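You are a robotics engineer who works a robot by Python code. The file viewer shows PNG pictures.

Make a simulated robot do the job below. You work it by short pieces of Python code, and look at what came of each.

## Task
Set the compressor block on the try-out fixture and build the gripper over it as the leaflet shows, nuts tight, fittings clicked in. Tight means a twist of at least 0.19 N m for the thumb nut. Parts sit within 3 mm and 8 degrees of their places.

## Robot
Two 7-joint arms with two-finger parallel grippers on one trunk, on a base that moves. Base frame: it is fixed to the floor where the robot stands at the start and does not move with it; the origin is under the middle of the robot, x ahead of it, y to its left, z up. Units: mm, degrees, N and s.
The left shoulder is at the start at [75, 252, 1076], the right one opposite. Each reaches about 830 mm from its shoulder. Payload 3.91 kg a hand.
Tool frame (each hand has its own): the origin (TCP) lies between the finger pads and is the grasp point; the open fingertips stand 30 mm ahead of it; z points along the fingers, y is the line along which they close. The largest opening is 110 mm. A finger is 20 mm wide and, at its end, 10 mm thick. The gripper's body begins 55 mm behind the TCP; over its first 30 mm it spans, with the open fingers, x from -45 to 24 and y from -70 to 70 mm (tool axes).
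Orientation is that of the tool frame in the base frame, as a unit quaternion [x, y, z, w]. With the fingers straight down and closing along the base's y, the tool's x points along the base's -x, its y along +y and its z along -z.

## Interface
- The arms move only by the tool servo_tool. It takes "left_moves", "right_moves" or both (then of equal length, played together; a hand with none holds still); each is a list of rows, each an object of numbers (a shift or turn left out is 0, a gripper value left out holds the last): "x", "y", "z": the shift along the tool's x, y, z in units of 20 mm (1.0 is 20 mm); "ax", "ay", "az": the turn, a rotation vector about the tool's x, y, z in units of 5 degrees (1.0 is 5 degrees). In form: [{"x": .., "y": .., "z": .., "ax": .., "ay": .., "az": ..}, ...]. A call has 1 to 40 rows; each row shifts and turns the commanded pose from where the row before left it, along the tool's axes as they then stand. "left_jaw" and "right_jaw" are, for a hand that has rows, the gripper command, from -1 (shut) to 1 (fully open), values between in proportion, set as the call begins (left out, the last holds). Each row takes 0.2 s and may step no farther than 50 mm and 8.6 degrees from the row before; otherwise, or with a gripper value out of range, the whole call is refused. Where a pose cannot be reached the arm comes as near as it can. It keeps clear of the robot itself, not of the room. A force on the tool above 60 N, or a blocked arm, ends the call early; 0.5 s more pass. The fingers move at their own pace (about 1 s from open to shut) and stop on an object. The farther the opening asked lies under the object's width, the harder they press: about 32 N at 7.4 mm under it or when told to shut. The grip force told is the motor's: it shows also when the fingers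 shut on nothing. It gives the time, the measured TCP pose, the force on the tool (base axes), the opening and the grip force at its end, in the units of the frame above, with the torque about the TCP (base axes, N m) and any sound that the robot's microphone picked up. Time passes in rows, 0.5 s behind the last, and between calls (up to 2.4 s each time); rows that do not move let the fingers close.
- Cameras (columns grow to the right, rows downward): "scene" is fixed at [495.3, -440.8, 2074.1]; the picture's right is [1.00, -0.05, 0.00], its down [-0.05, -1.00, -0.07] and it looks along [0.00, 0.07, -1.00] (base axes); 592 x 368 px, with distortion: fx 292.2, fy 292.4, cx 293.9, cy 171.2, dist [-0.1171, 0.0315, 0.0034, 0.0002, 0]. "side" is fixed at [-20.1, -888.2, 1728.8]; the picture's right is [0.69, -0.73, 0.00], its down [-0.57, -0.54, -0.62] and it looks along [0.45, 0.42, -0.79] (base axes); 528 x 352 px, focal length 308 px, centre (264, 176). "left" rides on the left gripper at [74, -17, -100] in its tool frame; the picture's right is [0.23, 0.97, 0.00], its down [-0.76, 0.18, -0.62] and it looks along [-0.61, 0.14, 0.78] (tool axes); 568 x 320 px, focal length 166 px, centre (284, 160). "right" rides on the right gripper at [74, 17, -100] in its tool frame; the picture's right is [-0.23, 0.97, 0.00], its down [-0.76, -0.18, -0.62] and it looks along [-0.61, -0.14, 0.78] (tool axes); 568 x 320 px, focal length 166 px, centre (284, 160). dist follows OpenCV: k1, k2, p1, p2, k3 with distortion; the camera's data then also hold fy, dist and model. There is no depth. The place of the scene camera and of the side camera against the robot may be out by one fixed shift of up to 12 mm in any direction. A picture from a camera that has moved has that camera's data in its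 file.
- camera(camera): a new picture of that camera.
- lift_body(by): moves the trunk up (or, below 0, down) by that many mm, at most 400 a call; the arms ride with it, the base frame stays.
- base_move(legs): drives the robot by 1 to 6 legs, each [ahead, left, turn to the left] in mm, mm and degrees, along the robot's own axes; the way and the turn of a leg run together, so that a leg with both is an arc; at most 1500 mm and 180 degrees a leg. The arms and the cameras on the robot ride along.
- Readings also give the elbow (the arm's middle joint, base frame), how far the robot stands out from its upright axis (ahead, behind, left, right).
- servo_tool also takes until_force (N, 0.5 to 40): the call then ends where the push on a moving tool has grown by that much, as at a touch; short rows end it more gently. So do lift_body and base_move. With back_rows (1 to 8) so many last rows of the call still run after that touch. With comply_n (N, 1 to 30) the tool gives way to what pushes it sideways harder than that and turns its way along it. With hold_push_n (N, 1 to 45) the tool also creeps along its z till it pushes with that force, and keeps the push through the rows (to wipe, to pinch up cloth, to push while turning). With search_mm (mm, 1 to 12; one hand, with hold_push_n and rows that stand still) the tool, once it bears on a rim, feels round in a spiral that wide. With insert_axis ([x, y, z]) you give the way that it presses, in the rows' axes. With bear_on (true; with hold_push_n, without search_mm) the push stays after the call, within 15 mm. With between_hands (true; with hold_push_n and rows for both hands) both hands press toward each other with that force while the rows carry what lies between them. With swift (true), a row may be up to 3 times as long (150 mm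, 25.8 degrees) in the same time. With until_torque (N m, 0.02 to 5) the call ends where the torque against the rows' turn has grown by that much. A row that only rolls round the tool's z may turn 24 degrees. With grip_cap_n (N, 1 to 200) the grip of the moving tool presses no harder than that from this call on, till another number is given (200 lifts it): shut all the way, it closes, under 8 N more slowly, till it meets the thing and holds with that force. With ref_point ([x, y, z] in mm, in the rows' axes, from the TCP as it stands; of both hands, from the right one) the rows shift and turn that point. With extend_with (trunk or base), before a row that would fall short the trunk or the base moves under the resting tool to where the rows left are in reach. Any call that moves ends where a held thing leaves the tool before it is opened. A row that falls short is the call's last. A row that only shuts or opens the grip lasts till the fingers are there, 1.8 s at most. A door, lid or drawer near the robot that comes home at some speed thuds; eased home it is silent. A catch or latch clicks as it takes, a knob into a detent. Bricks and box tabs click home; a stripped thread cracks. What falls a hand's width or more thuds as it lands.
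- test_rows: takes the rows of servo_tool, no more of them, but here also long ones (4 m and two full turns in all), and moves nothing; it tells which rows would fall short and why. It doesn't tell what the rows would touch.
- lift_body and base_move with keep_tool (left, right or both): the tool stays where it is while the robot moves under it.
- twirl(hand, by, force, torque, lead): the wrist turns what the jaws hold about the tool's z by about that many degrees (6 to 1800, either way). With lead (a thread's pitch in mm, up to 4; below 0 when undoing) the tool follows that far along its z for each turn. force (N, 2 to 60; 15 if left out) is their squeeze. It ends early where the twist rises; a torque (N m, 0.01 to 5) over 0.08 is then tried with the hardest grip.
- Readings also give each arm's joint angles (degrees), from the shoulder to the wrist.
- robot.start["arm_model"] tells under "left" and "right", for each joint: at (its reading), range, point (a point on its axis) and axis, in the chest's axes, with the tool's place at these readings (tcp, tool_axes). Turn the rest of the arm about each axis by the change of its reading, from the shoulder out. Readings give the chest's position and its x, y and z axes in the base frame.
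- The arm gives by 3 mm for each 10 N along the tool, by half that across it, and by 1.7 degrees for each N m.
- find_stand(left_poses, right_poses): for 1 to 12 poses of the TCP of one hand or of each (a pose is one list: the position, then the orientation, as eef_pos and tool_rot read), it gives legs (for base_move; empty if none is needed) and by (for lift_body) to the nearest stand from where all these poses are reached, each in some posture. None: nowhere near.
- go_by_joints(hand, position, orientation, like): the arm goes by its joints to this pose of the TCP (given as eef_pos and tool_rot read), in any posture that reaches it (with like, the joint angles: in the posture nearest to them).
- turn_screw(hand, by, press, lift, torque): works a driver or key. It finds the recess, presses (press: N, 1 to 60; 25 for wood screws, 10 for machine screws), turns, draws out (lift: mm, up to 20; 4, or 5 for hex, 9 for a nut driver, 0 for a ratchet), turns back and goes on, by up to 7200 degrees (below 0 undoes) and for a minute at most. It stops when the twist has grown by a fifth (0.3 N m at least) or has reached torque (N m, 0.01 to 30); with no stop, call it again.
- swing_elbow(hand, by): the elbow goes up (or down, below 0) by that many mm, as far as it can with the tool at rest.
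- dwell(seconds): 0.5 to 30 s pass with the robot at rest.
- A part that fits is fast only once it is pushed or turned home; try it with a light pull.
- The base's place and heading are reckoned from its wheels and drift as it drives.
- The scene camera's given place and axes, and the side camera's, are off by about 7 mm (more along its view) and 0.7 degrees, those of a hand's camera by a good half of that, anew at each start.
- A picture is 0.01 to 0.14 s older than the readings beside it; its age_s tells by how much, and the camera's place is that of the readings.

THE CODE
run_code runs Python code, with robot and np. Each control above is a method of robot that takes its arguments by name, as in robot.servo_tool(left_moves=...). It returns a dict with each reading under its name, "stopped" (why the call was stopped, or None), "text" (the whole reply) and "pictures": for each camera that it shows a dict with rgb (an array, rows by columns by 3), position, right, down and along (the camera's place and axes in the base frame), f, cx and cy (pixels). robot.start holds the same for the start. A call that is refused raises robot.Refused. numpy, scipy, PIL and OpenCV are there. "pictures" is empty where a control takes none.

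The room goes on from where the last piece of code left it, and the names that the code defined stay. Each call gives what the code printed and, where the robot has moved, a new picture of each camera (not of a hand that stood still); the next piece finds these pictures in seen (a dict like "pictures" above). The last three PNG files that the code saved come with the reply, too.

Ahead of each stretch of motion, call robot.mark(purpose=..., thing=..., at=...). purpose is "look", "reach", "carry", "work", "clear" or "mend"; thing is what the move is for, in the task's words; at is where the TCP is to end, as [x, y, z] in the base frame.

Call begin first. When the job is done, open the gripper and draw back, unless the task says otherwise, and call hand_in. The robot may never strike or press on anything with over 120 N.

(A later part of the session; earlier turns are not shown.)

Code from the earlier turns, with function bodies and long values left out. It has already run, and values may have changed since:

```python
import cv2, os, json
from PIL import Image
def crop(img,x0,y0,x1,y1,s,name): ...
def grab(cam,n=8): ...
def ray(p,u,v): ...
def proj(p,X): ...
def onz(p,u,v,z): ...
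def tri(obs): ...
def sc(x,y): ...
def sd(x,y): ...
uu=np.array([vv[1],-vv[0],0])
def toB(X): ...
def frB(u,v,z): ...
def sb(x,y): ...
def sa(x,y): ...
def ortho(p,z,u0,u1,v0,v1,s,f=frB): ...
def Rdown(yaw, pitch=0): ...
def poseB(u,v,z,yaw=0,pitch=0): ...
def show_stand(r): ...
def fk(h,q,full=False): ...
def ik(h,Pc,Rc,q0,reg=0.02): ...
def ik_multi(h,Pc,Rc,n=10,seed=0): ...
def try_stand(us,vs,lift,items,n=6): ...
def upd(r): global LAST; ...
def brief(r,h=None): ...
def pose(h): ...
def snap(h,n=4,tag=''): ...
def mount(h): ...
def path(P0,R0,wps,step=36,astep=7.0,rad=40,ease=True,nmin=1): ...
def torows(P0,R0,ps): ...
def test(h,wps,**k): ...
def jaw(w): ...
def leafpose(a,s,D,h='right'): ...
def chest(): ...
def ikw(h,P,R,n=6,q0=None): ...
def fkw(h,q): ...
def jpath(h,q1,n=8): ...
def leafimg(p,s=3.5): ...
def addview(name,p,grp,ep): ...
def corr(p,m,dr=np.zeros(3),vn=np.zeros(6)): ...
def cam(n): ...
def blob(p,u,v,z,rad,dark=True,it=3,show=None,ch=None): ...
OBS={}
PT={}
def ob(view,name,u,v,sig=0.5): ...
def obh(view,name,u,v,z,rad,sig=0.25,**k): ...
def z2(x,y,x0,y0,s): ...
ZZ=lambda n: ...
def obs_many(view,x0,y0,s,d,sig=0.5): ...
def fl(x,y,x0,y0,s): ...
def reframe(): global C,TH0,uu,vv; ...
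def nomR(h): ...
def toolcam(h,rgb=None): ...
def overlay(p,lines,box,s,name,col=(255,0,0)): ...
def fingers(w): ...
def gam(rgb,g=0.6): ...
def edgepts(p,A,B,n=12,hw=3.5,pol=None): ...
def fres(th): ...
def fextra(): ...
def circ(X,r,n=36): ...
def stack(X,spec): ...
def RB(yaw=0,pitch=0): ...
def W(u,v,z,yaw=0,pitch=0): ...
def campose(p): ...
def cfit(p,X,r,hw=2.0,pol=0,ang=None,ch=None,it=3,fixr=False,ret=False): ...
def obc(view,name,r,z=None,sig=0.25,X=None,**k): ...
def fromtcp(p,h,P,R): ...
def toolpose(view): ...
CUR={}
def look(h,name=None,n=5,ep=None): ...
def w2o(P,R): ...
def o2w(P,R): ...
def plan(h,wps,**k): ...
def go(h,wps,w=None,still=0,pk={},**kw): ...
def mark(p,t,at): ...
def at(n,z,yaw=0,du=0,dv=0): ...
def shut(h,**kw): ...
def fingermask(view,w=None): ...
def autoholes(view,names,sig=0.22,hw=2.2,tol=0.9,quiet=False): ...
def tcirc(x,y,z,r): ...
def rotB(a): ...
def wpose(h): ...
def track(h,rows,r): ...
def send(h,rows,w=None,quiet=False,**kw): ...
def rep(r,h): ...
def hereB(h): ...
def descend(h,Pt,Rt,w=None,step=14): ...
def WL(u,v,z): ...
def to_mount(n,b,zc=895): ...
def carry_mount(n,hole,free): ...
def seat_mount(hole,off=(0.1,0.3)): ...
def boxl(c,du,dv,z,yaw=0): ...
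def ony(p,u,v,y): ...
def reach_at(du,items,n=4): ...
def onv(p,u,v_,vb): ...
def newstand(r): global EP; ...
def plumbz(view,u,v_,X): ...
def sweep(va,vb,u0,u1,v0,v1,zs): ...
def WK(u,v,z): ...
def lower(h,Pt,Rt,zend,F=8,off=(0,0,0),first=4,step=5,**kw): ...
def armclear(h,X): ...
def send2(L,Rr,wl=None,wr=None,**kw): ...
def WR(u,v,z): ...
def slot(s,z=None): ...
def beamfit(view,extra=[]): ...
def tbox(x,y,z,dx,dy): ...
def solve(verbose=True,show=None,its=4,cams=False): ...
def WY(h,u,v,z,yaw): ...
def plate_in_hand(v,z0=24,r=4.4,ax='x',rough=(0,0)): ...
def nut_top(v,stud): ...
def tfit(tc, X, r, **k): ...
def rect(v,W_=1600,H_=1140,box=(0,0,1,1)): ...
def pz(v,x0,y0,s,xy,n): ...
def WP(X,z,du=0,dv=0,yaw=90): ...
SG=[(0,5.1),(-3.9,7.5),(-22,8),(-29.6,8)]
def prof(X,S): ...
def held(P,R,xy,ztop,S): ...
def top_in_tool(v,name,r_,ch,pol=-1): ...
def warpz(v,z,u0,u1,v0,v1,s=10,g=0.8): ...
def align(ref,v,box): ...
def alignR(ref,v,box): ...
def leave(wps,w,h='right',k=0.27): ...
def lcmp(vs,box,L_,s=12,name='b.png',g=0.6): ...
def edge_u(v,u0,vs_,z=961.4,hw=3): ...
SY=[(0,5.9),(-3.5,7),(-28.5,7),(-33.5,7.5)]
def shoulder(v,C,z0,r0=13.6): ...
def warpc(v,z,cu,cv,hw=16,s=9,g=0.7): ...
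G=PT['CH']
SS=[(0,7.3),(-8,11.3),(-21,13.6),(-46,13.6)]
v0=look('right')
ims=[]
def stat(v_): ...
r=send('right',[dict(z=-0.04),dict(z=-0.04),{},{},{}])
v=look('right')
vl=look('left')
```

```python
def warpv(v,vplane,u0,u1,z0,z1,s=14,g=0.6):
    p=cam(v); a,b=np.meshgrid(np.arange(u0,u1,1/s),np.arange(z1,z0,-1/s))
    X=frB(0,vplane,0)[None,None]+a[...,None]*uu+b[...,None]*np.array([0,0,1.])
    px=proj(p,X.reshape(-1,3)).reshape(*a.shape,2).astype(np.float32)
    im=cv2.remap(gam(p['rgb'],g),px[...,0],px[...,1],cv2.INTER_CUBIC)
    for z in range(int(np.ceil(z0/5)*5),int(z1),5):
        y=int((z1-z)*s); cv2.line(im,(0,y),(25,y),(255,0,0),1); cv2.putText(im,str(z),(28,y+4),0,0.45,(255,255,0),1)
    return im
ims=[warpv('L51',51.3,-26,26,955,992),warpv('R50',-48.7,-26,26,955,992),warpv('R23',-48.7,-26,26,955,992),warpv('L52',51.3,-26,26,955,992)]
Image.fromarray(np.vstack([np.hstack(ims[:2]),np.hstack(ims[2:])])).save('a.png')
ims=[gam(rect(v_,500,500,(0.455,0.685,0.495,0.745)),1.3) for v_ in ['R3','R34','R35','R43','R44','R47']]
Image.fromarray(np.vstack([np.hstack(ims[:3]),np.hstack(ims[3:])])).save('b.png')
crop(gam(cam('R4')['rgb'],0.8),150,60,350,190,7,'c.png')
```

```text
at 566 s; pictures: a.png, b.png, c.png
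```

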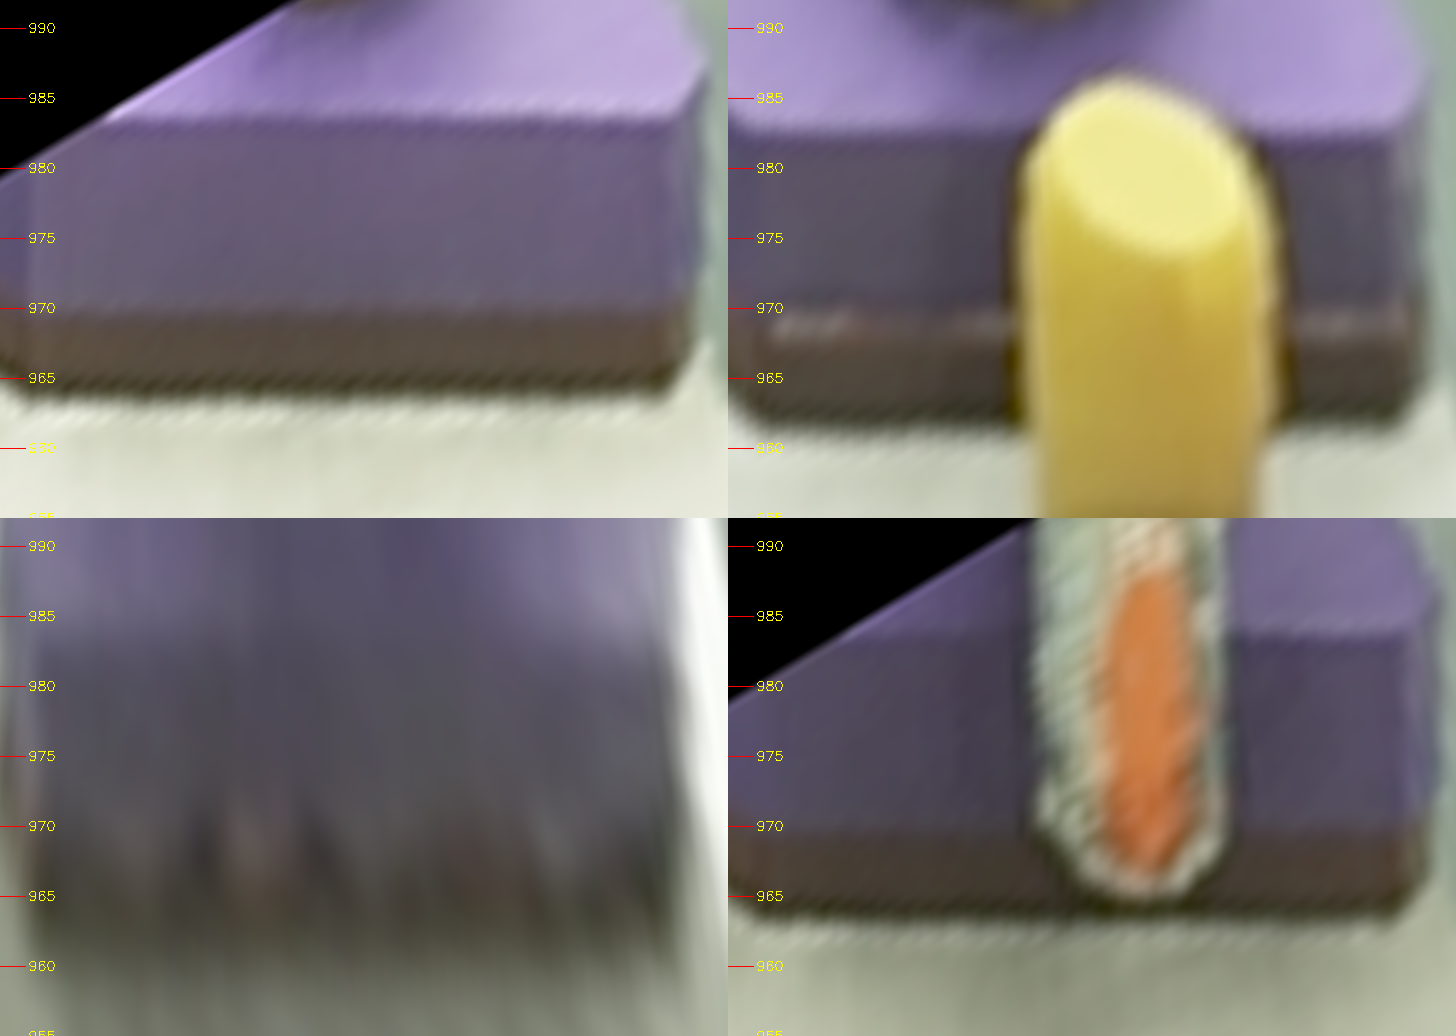

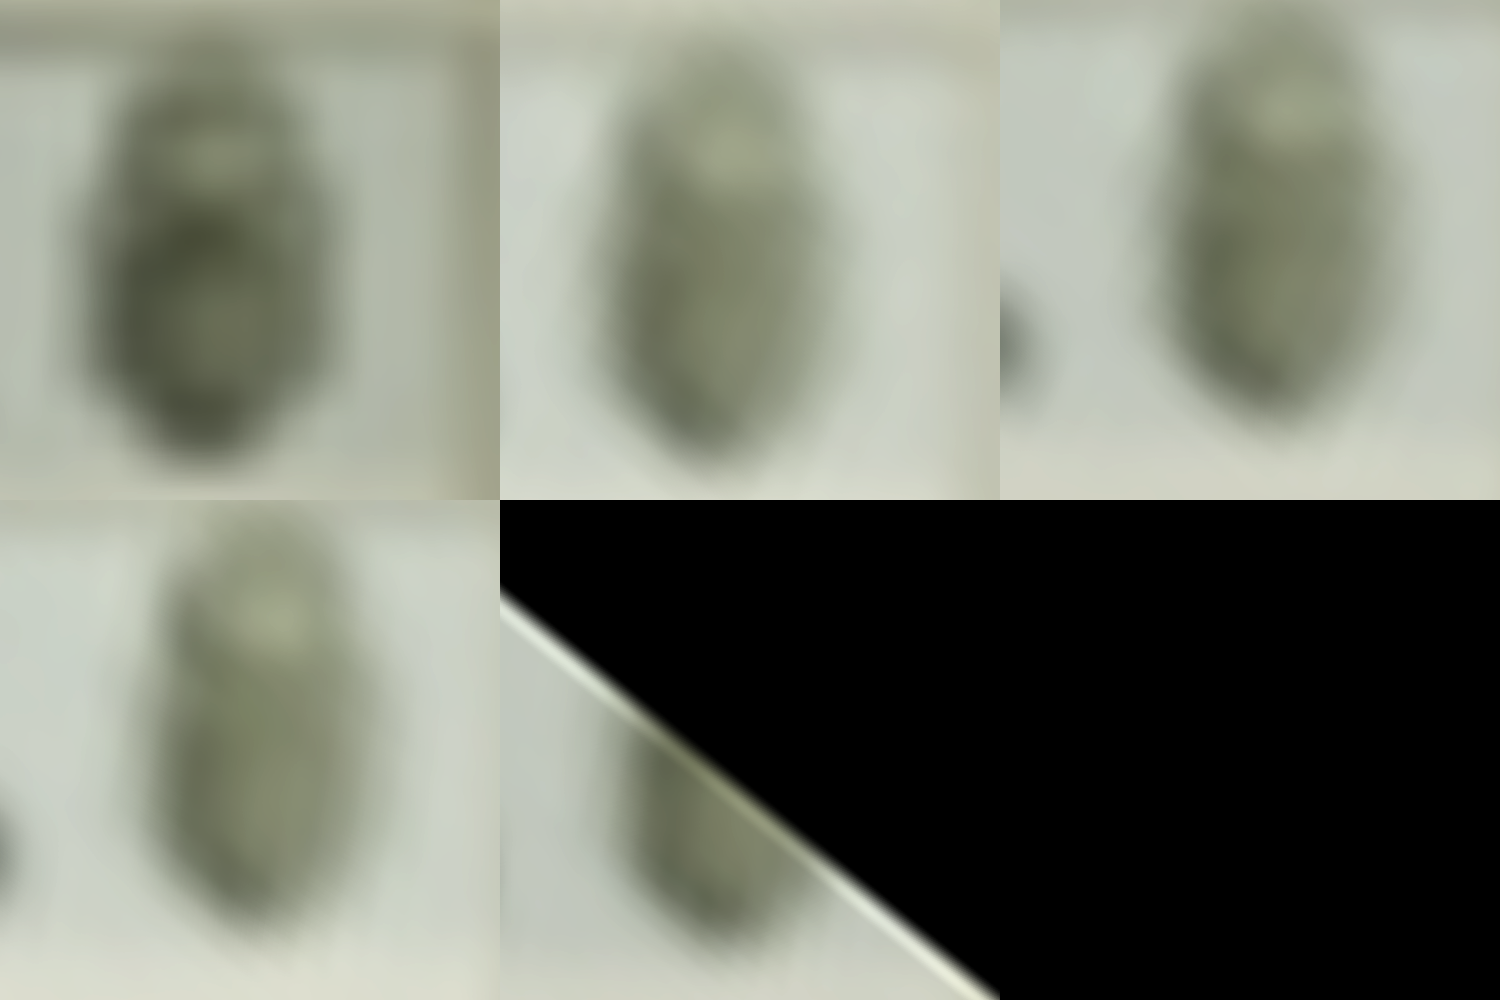

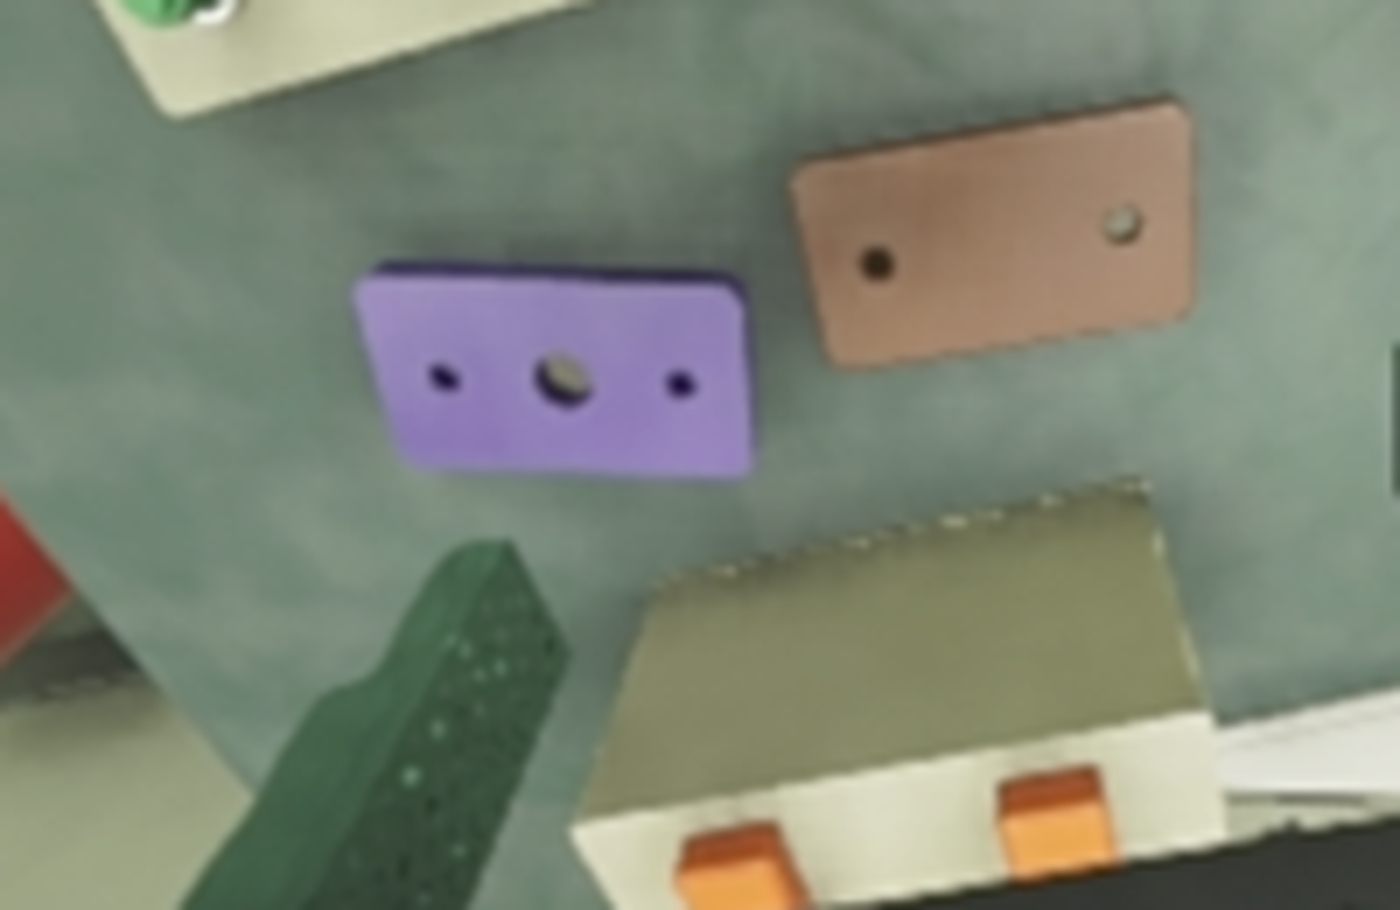

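```python
r=send('right',[{},{},{}],w=33)
v=look('right'); obc(v,'nR',4.05,pol=1,hw=3); obc(v,'nL',4.05,pol=1,hw=3,sig=0.4); solve(show=[]); stat(v)
p=cam(v); overlay(dict(p,rgb=gam(p['rgb'],0.6)),[circ(PT['nR'],4),circ(PT['nL'],4)]+prof(PT['CH']+[0,0,45.2],SS),(250,70,320,185),11,'a.png');
```

```text
t567.8 right B[  -0.4    0.9 1018.6] rot[ 0.3 -0.2 89.9] F[0.1 0.7 0.5] T[-0.    0.03 -0.04] w33.2 g0.0 q[ 88  12 -87 103  80 -93   1] elb[ -28. -304. 1197.] stop:
R69 nR shift [-0.51 -0.21] r 4.13 e 0.06
R69 nL shift [-1.06  0.23] r 2.96 e 0.4
drift [-0.68 -1.95 -0.2 ] chi2 423.1 dof 920 last view R69 [ 0.57  0.03 -0.15 -0.   -0.01 -0.02]
R69 [  -1.52    0.49 1019.11] top over cover 46.37 shoulder 25.48
at 568 s; pictures: scene, right, side, a.png
```

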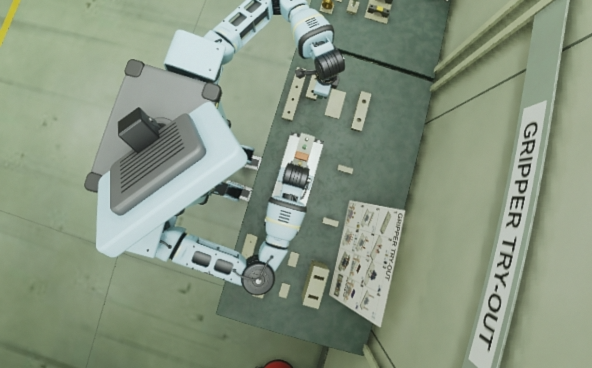

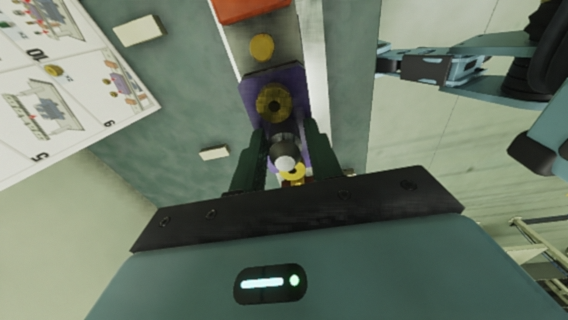

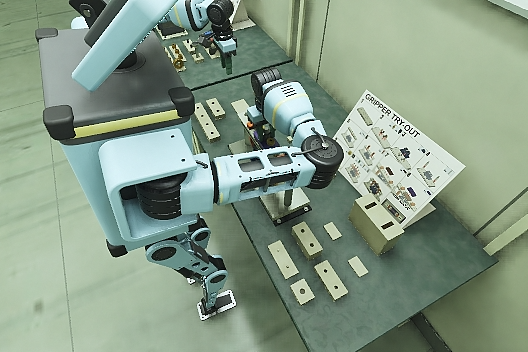

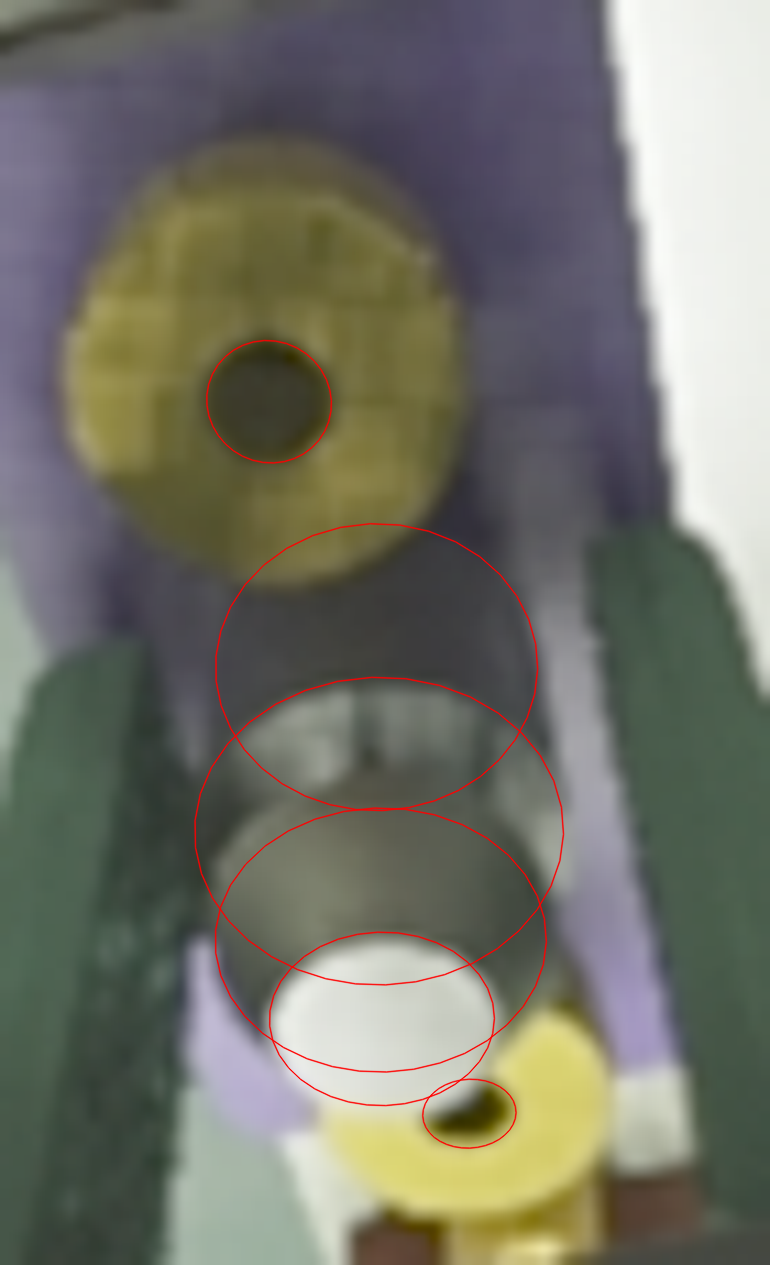

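```python
for v_ in ['R66','R67','R69']: OBS.pop((v_,'nL'),None)
solve(show=[])
for v_ in ['R46','R56','R60','R65','R66','R67','R69']:
    if v_!='R46': stat(v_)
ims=[warpz(v_,983.2,-22,22,-25,45,10,0.55) for v_ in ['R56','R60','R69']]
ims2=[warpz(v_,1028.5,-14,14,-15,20,20,0.8) for v_ in ['R56','R60','R69']]
Image.fromarray(np.vstack([np.hstack(ims),np.hstack(ims2)])).save('a.png')
```

```text
drift [-0.68 -1.95 -0.2 ] chi2 420.1 dof 914 last view R69 [ 0.43  0.    0.11  0.   -0.01 -0.  ]
R56 [  -0.5     0.11 1023.75] top over cover 45.4 shoulder 23.92
R60 [   0.22    2.08 1020.98] top over cover 45.11 shoulder 23.6
R65 [  -0.52    1.09 1022.38] top over cover 45.3 shoulder 23.95
R66 [  -0.78    1.8  1014.73] top over cover 45.3 shoulder 24.03
R67 [  -0.91    1.49 1015.55] top over cover 45.41 shoulder 24.25
R69 [  -1.66    0.44 1019.37] top over cover 46.53 shoulder 25.58
at 568 s; pictures: none, as the robot has not moved
```

```python
Image.fromarray(np.vstack([np.hstack(ims),np.hstack(ims2)])).resize((1575,750),Image.LANCZOS).save('d.png')
print(np.hstack(ims).shape,np.hstack(ims2).shape)
s=grab('scene',16); crop(s['rgb'],275,150,320,205,16,'e.png')
```

```text
(440, 2100, 3) (560, 2100, 3)
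at 568 s; pictures: d.png, e.png
```

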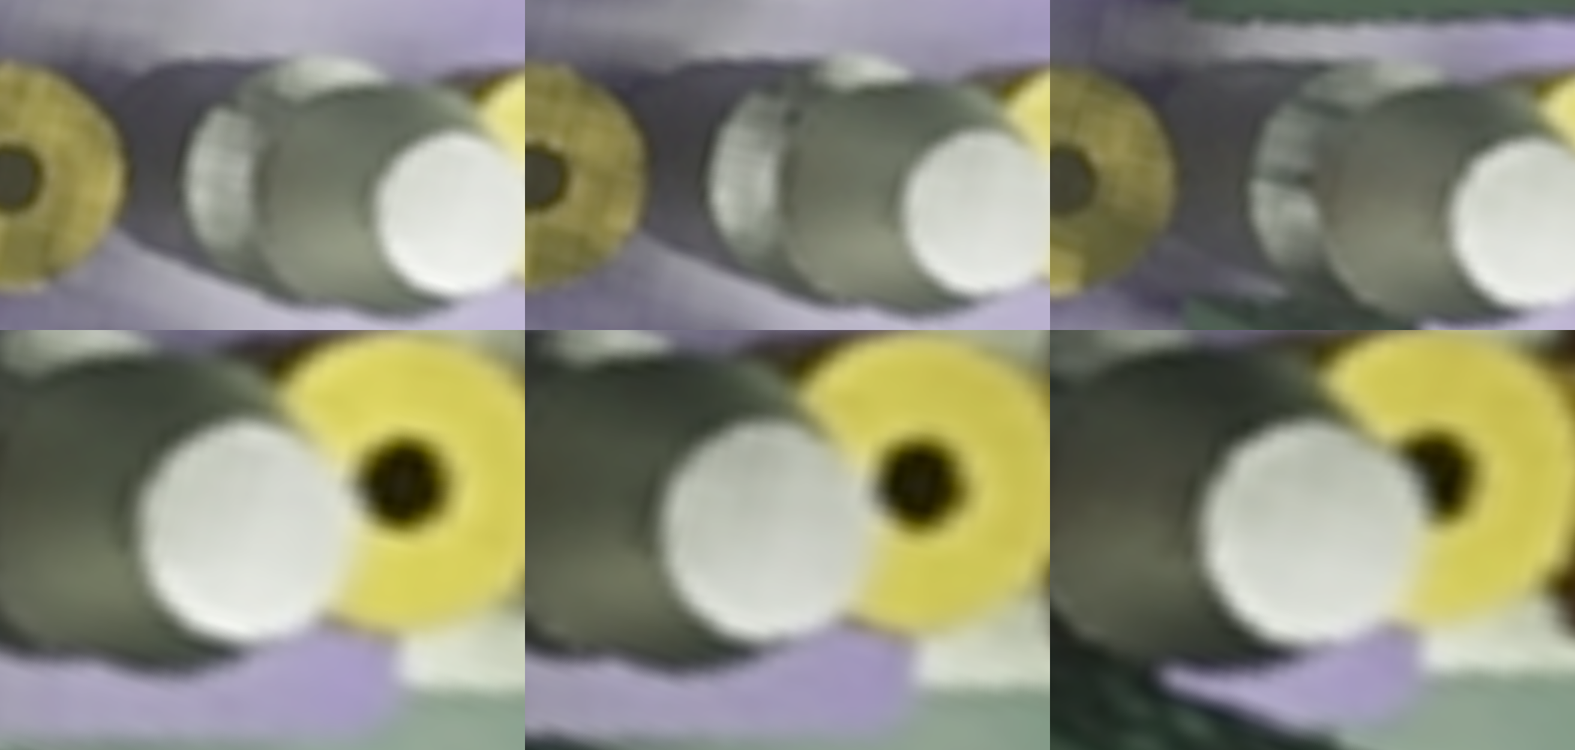

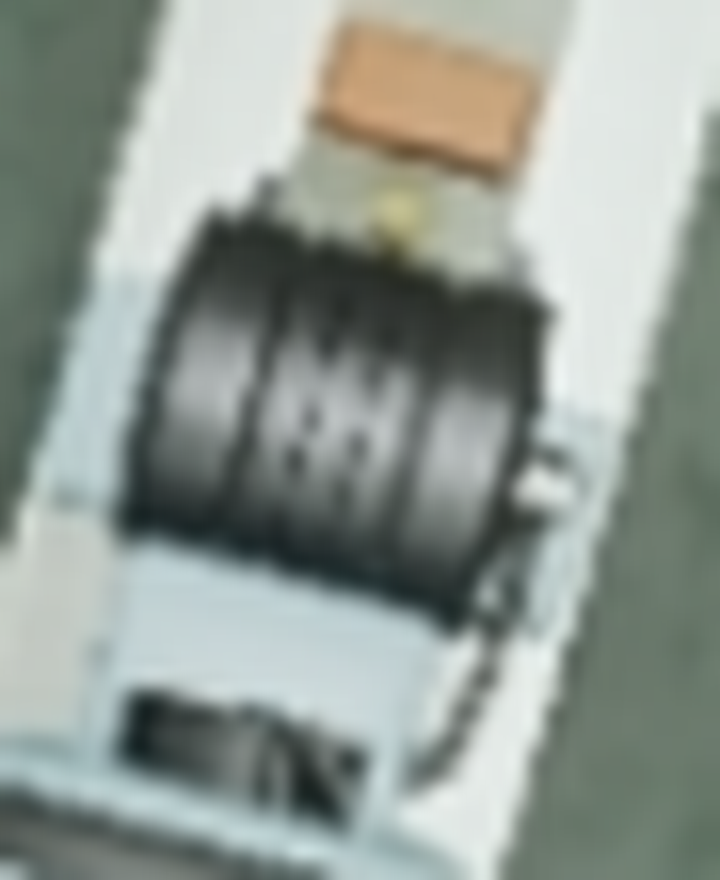

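```python
r=send('right',[dict(x=-0.05,y=-0.04,z=-0.1),{}]) 
r=send('right',[{}],w=0)
if r['right_grip_force']<20: r=send('right',[{}])
v0=look('right'); obc(v0,'nR',4.05,pol=1,hw=3); solve(verbose=False); stat(v0)
for i in range(8):
    if r.get('heard'): break
    r=send('right',[dict(z=0.035),{},{}])
v=look('right'); obc(v,'nR',4.05,pol=1,hw=3); solve(verbose=False); stat(v)
print('cover',align(v0,v,(238,15,315,115))[0],'nutR',align(v0,v,(258,84,296,124))[0],'fit',align(v0,v,(276,146,296,166))[0])
```

```text
t568.3 right B[   0.3    2.  1021.3] rot[ 0.3 -0.2 89.9] F[-0.1 -0.   0. ] T[-0.03  0.01  0.  ] w33.2 g0.1 q[ 88  12 -87 103  80 -93   0] elb[ -27. -304. 1200.] stop:
t568.8 right B[   0.2    1.9 1021.4] rot[ 0.3 -0.2 89.9] F[-0.7 -0.9  0.5] T[-0.03  0.02  0.02] w27.4 g31.6 q[ 88  12 -87 103  80 -93   0] elb[ -27. -304. 1200.] stop:
R70 nR shift [ 1.12 -0.85] r 4.22 e 0.06
R70 [  -0.09    2.83 1020.99] top over cover 46.76 shoulder 25.88
t569.5 right B[   0.2    1.6 1021.4] rot[ 0.3 -0.3 90. ] F[-1.1  2.  -0.6] T[ 0.08  0.03 -0.02] w27.4 g31.7 q[ 88  12 -87 103  80 -93   0] elb[ -27. -304. 1200.] stop:
t570.2 right B[   0.2    1.6 1021.3] rot[ 0.3 -0.3 90. ] F[-1.1  2.2  2.6] T[ 0.12  0.04 -0.01] w27.4 g32.0 q[ 88  12 -87 103  80 -93   0] elb[ -29. -305. 1198.] stop:
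t570.9 right B[   0.2    1.6 1021.3] rot[ 0.3 -0.3 90. ] F[-1.2  3.1  1.5] T[ 0.07  0.02 -0.02] w27.4 g32.0 q[ 88  12 -87 103  80 -93   0] elb[ -29. -305. 1198.] stop:
t571.6 right B[   0.1    1.4 1021.2] rot[ 0.3 -0.3 90. ] F[-0.6  2.4  5.1] T[ 0.03  0.03 -0.02] w27.4 g32.0 q[ 88  12 -87 103  80 -93   0] elb[ -29. -305. 1198.] stop:
t572.3 right B[  -0.2    2.1 1019.6] rot[ 0.3 -0.3 90. ] F[-1.6  2.5  5.6] T[0.03 0.02 0.03] w27.4 g31.7 q[ 88  12 -87 103  80 -93   0] elb[ -29. -305. 1198.] stop:
   >> ['heard: snap']
R71 nR shift [0.93 0.25] r 4.18 e 0.12
R71 [  -0.55    2.52 1020.  ] top over cover 45.32 shoulder 24.21
cover [-0.37669224  0.5538937 ] nutR [-0.46148354  0.78116715] fit [0.04805611 0.08750436]
at 572 s; pictures: scene, right, side
```

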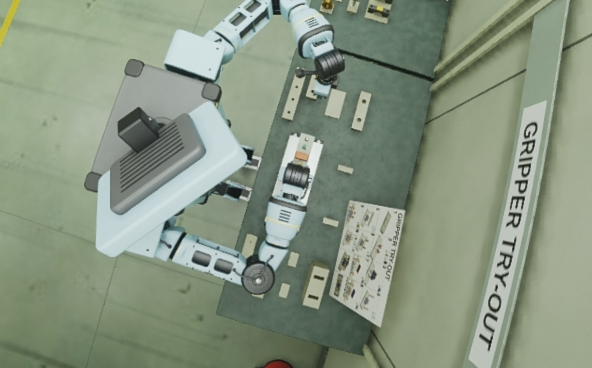

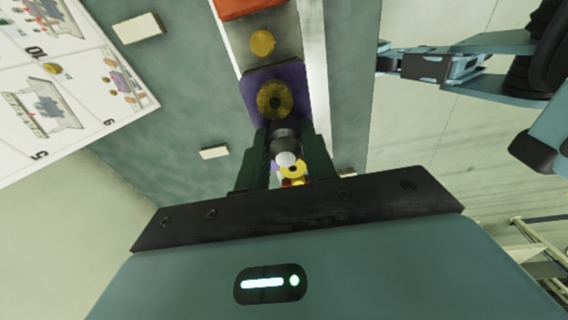

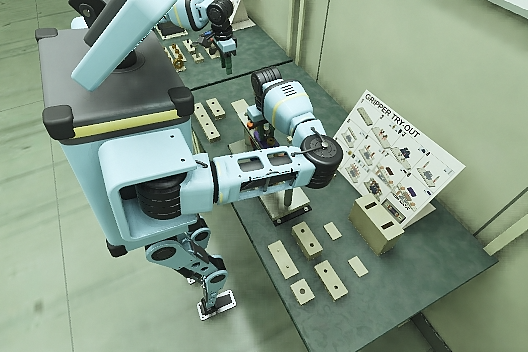

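```python
r=send('right',[{},{},{}],w=33)
print(r.get('heard'))
v=look('right'); obc(v,'nR',4.05,pol=1,hw=3); solve(verbose=False); stat(v)
```

```text
t573.7 right B[  -0.2    1.9 1019.7] rot[ 0.3 -0.3 90. ] F[ 0.1  0.1 -0.5] T[ 0.03 -0.05  0.  ] w33.3 g0.1 q[ 88  12 -87 103  80 -93   0] elb[ -27. -304. 1198.] stop:
None
R72 nR shift [0.91 0.2 ] r 4.15 e 0.06
R72 [  -0.4     2.31 1020.19] top over cover 45.42 shoulder 24.11
at 574 s; pictures: scene, right, side
```

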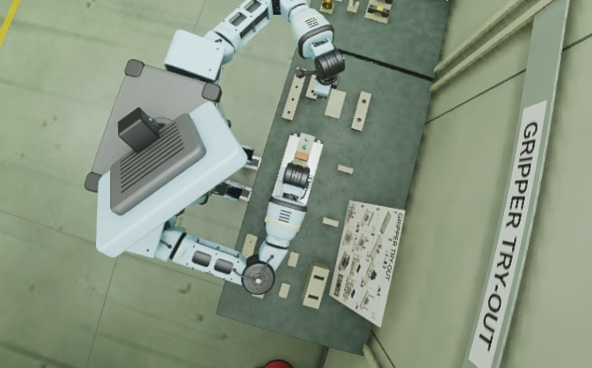

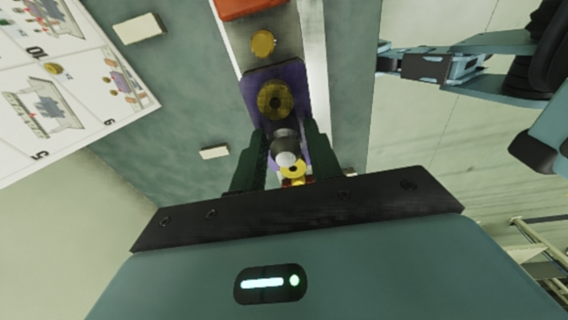

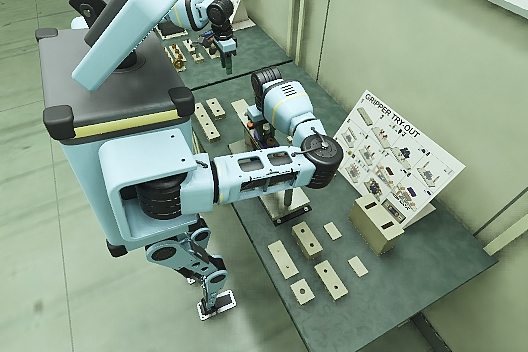

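```python
b=hereB('right')
wps=[WY('right',b[0],b[1],1092,90),WY('right',0,-300,1088,20)]
rows=[{}]+plan('right',wps)
t=robot.test_rows(right_moves=[x if x else dict(x=0.0) for x in rows]); print(t['text']); assert 'every row' in t['text']
mark('clear','silver fitting',frB(0,-300,1088))
r=send('right',rows,w=56); print('heard',r.get('heard'))
r=robot.dwell(seconds=2); upd(r); print('heard',r.get('heard'))
v=look('right'); vl=look('left'); print(v,vl)
p=cam(v); L_=prof(PT['iGR']+[0,0,29.6],SG)+prof(PT['iYR']+[0,0,33.5],SY)+[circ(PT['tR'],3),circ(np.r_[PT['tR'][:2],961.4],7.5),circ(PT['nR'],12.8)]+prof(PT['CH']+[0,0,45.3],SS)
overlay(dict(p,rgb=gam(p['rgb'],0.9)),L_,(330,30,568,180),6,'a.png')
lcmp(['L57',vl],(0,25,160,80),prof(PT['iGL']+[0,0,29.6],SG)+prof(PT['iYL']+[0,0,33.5],SY),s=9,g=0.9)
s=grab('side',12); crop(s['rgb'],215,90,335,235,8,'c.png')
```

```text
every row is in reach
t577.4 right B[  -0.5 -300.8 1085. ] rot[ 0.2  0.3 19.8] F[-0.6  0.1 -0.4] T[ 0.02 -0.02 -0.02] w56.5 g0.1 q[ 89  63 -76 123  90 -98  40] elb[-175. -547. 1234.] stop:
heard None
heard None
R73 L61
at 579 s; pictures: scene, right, side, a.png, b.png, c.png
```

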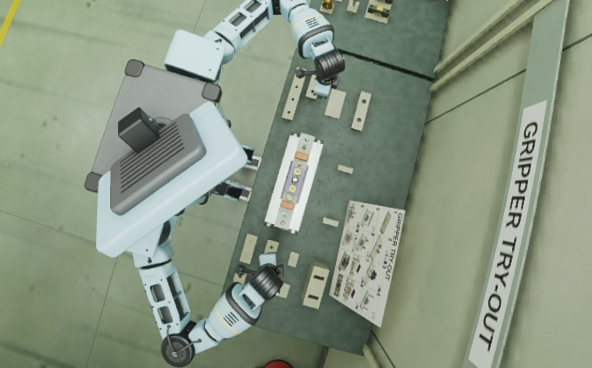

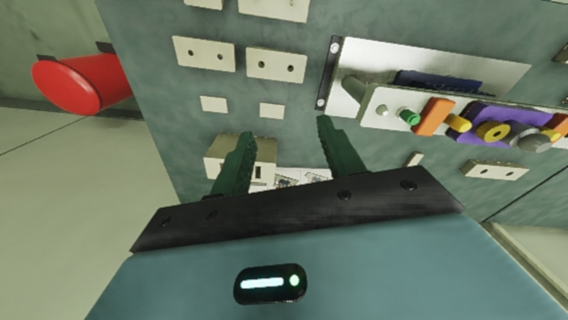

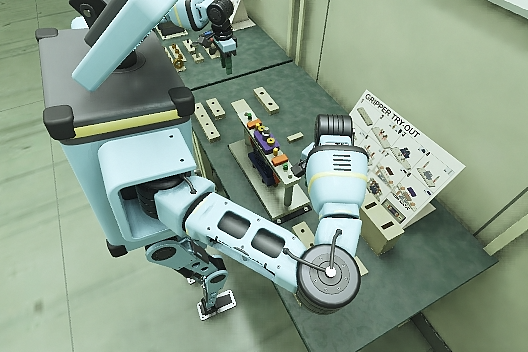

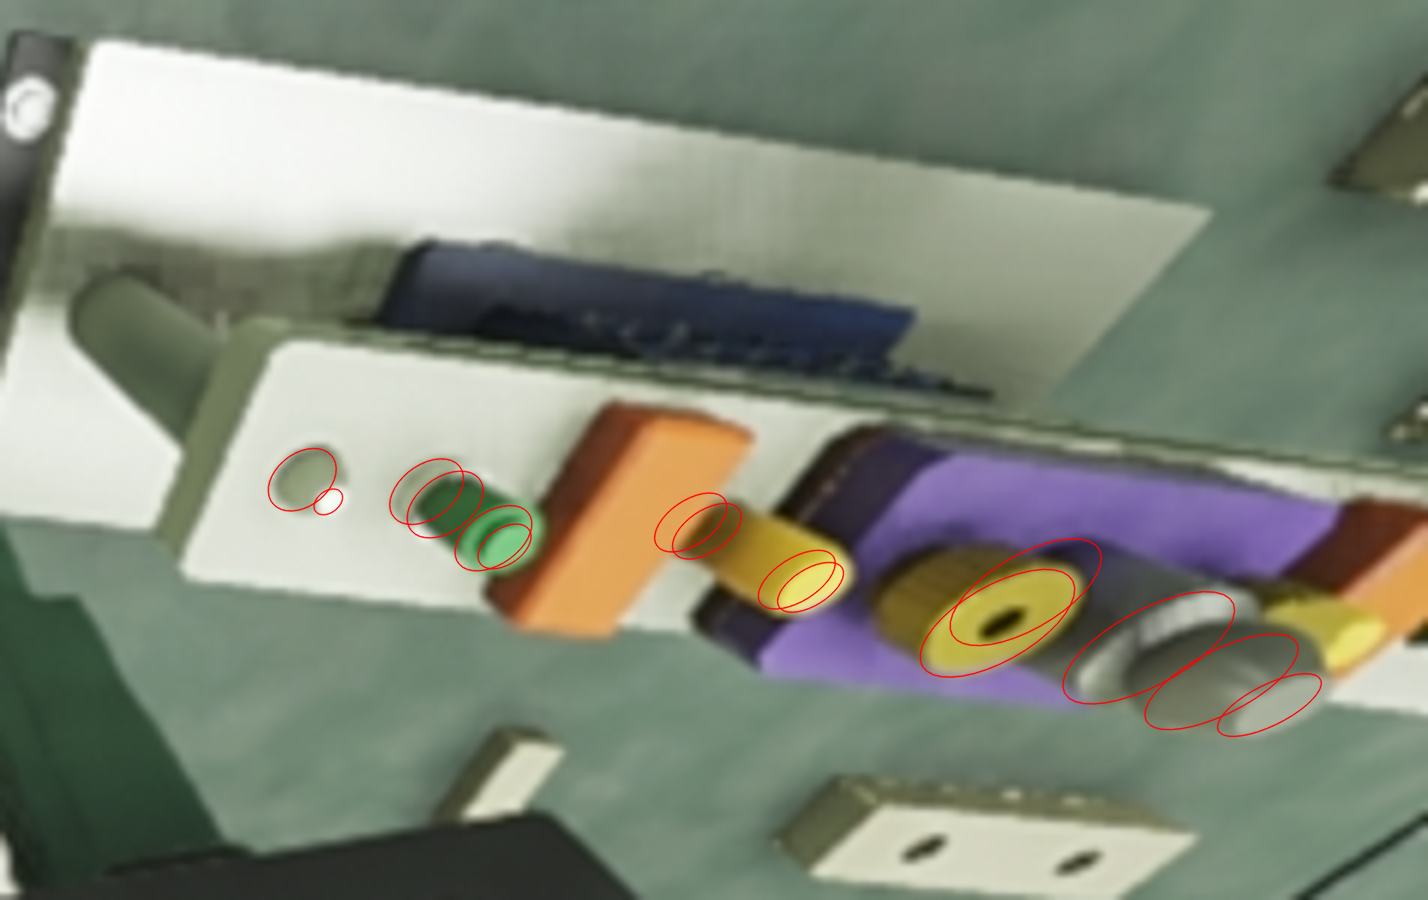

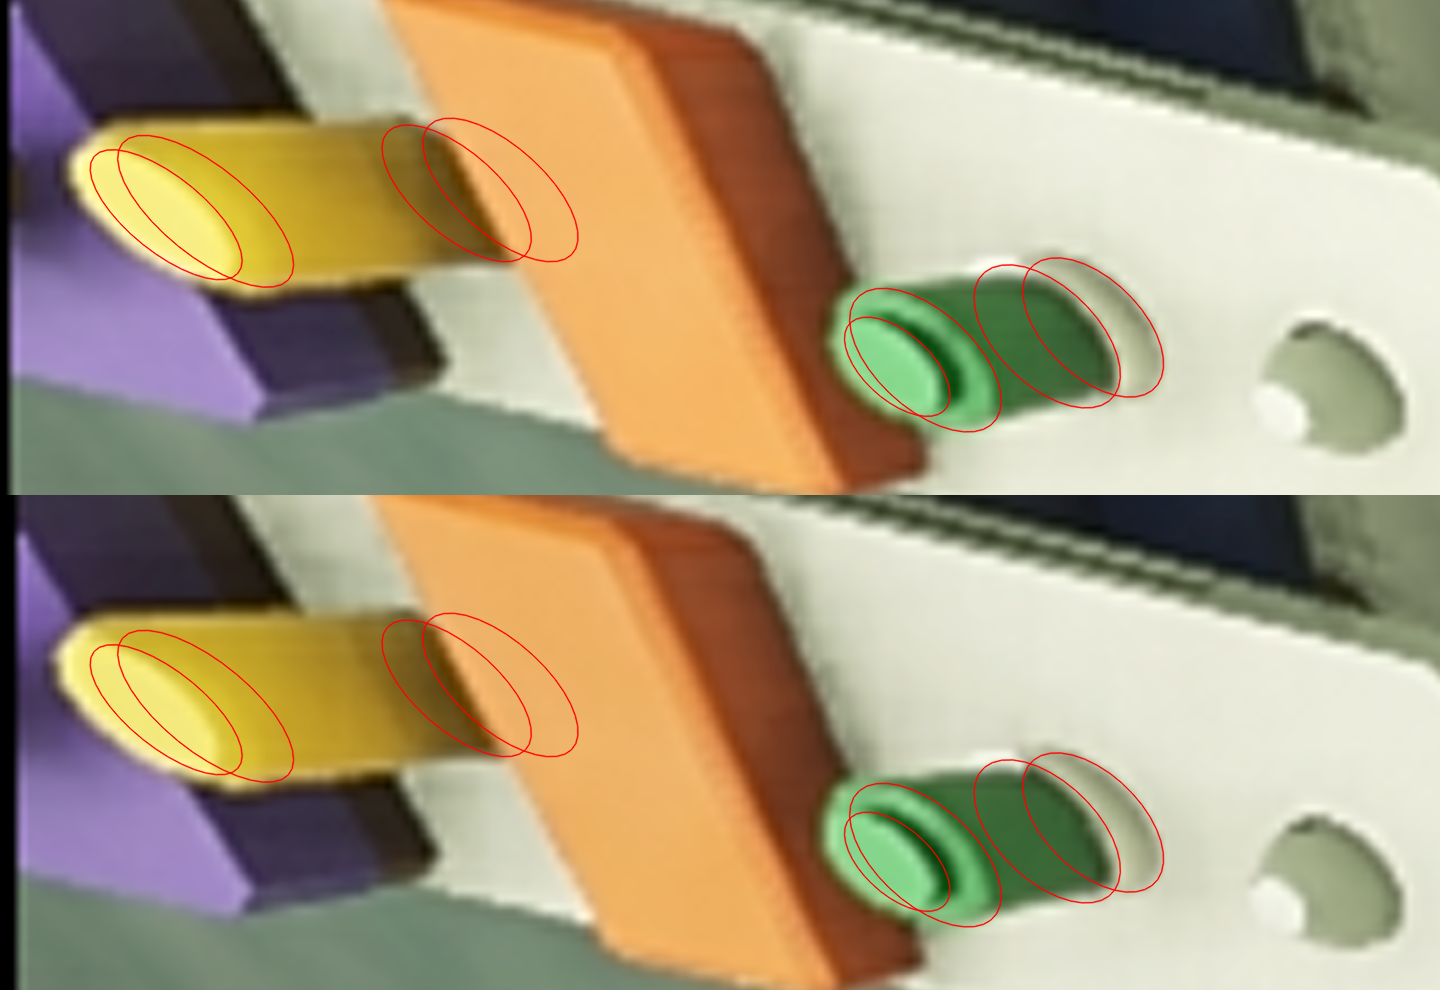

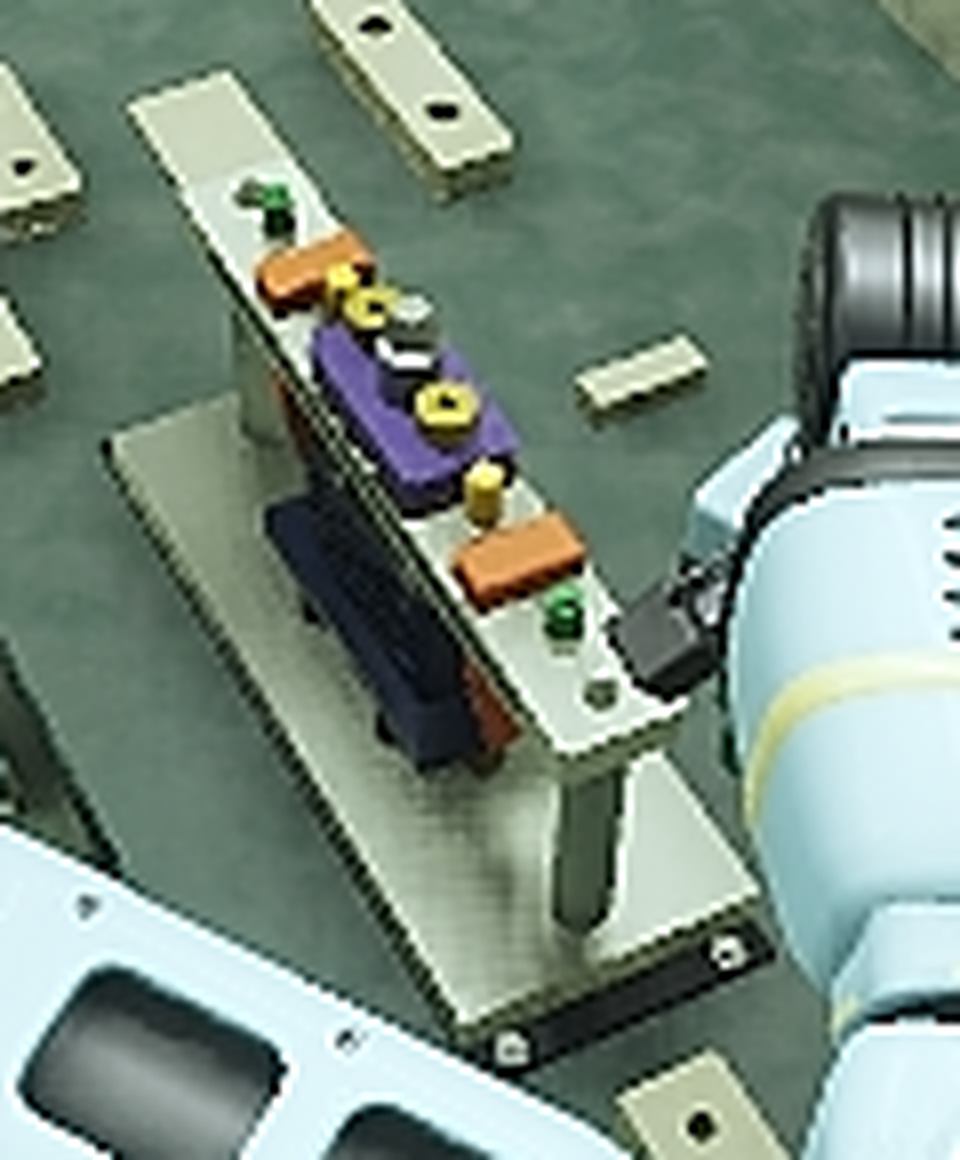

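```python
from PIL import Image
import numpy as np
for nm in ["side","right","left"]:
    r = robot.camera(camera=nm)
    p = r["pictures"][nm]
    im = Image.fromarray(np.asarray(p["rgb"]).astype(np.uint8))
    im = im.resize((im.width*2, im.height*2), Image.LANCZOS)
    im.save(f"final_{nm}.png")
    print(nm, r["text"][:400])
```

```text
side taken
right taken
left taken
at 579 s; pictures: final_side.png, final_right.png, final_left.png
```

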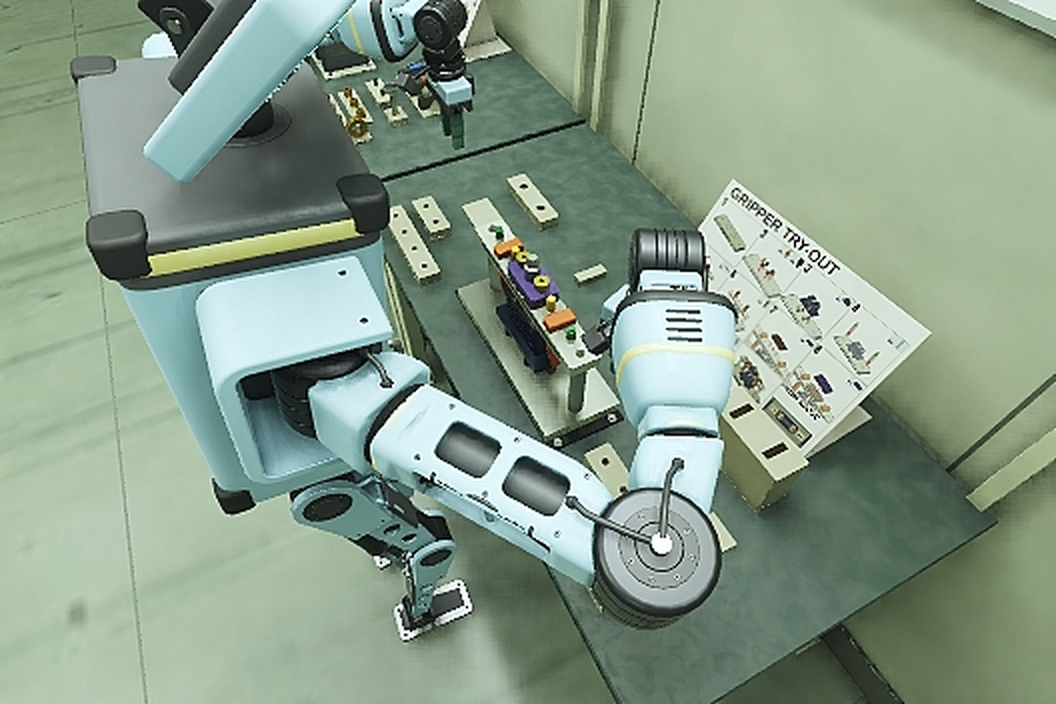

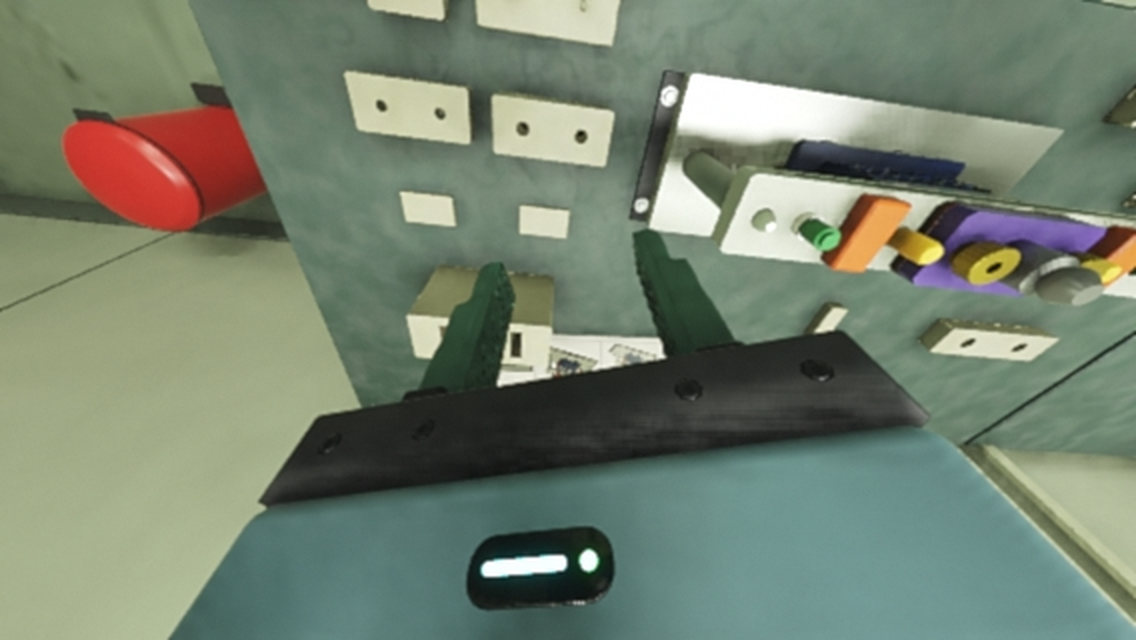

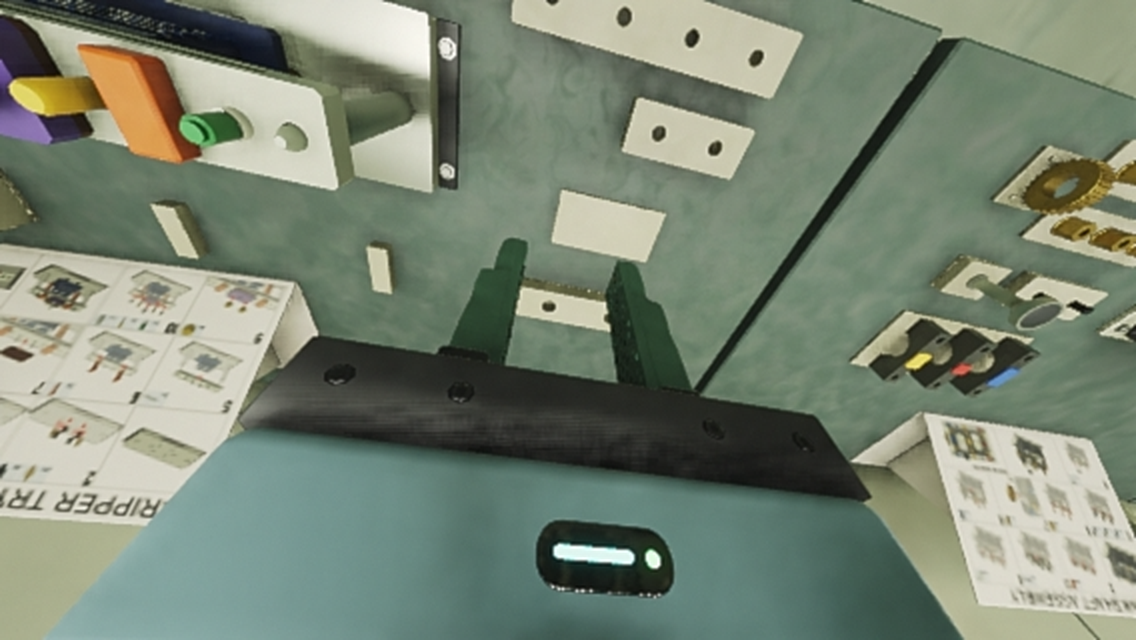

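Request:
hand_in()

```text
Handed in.
```

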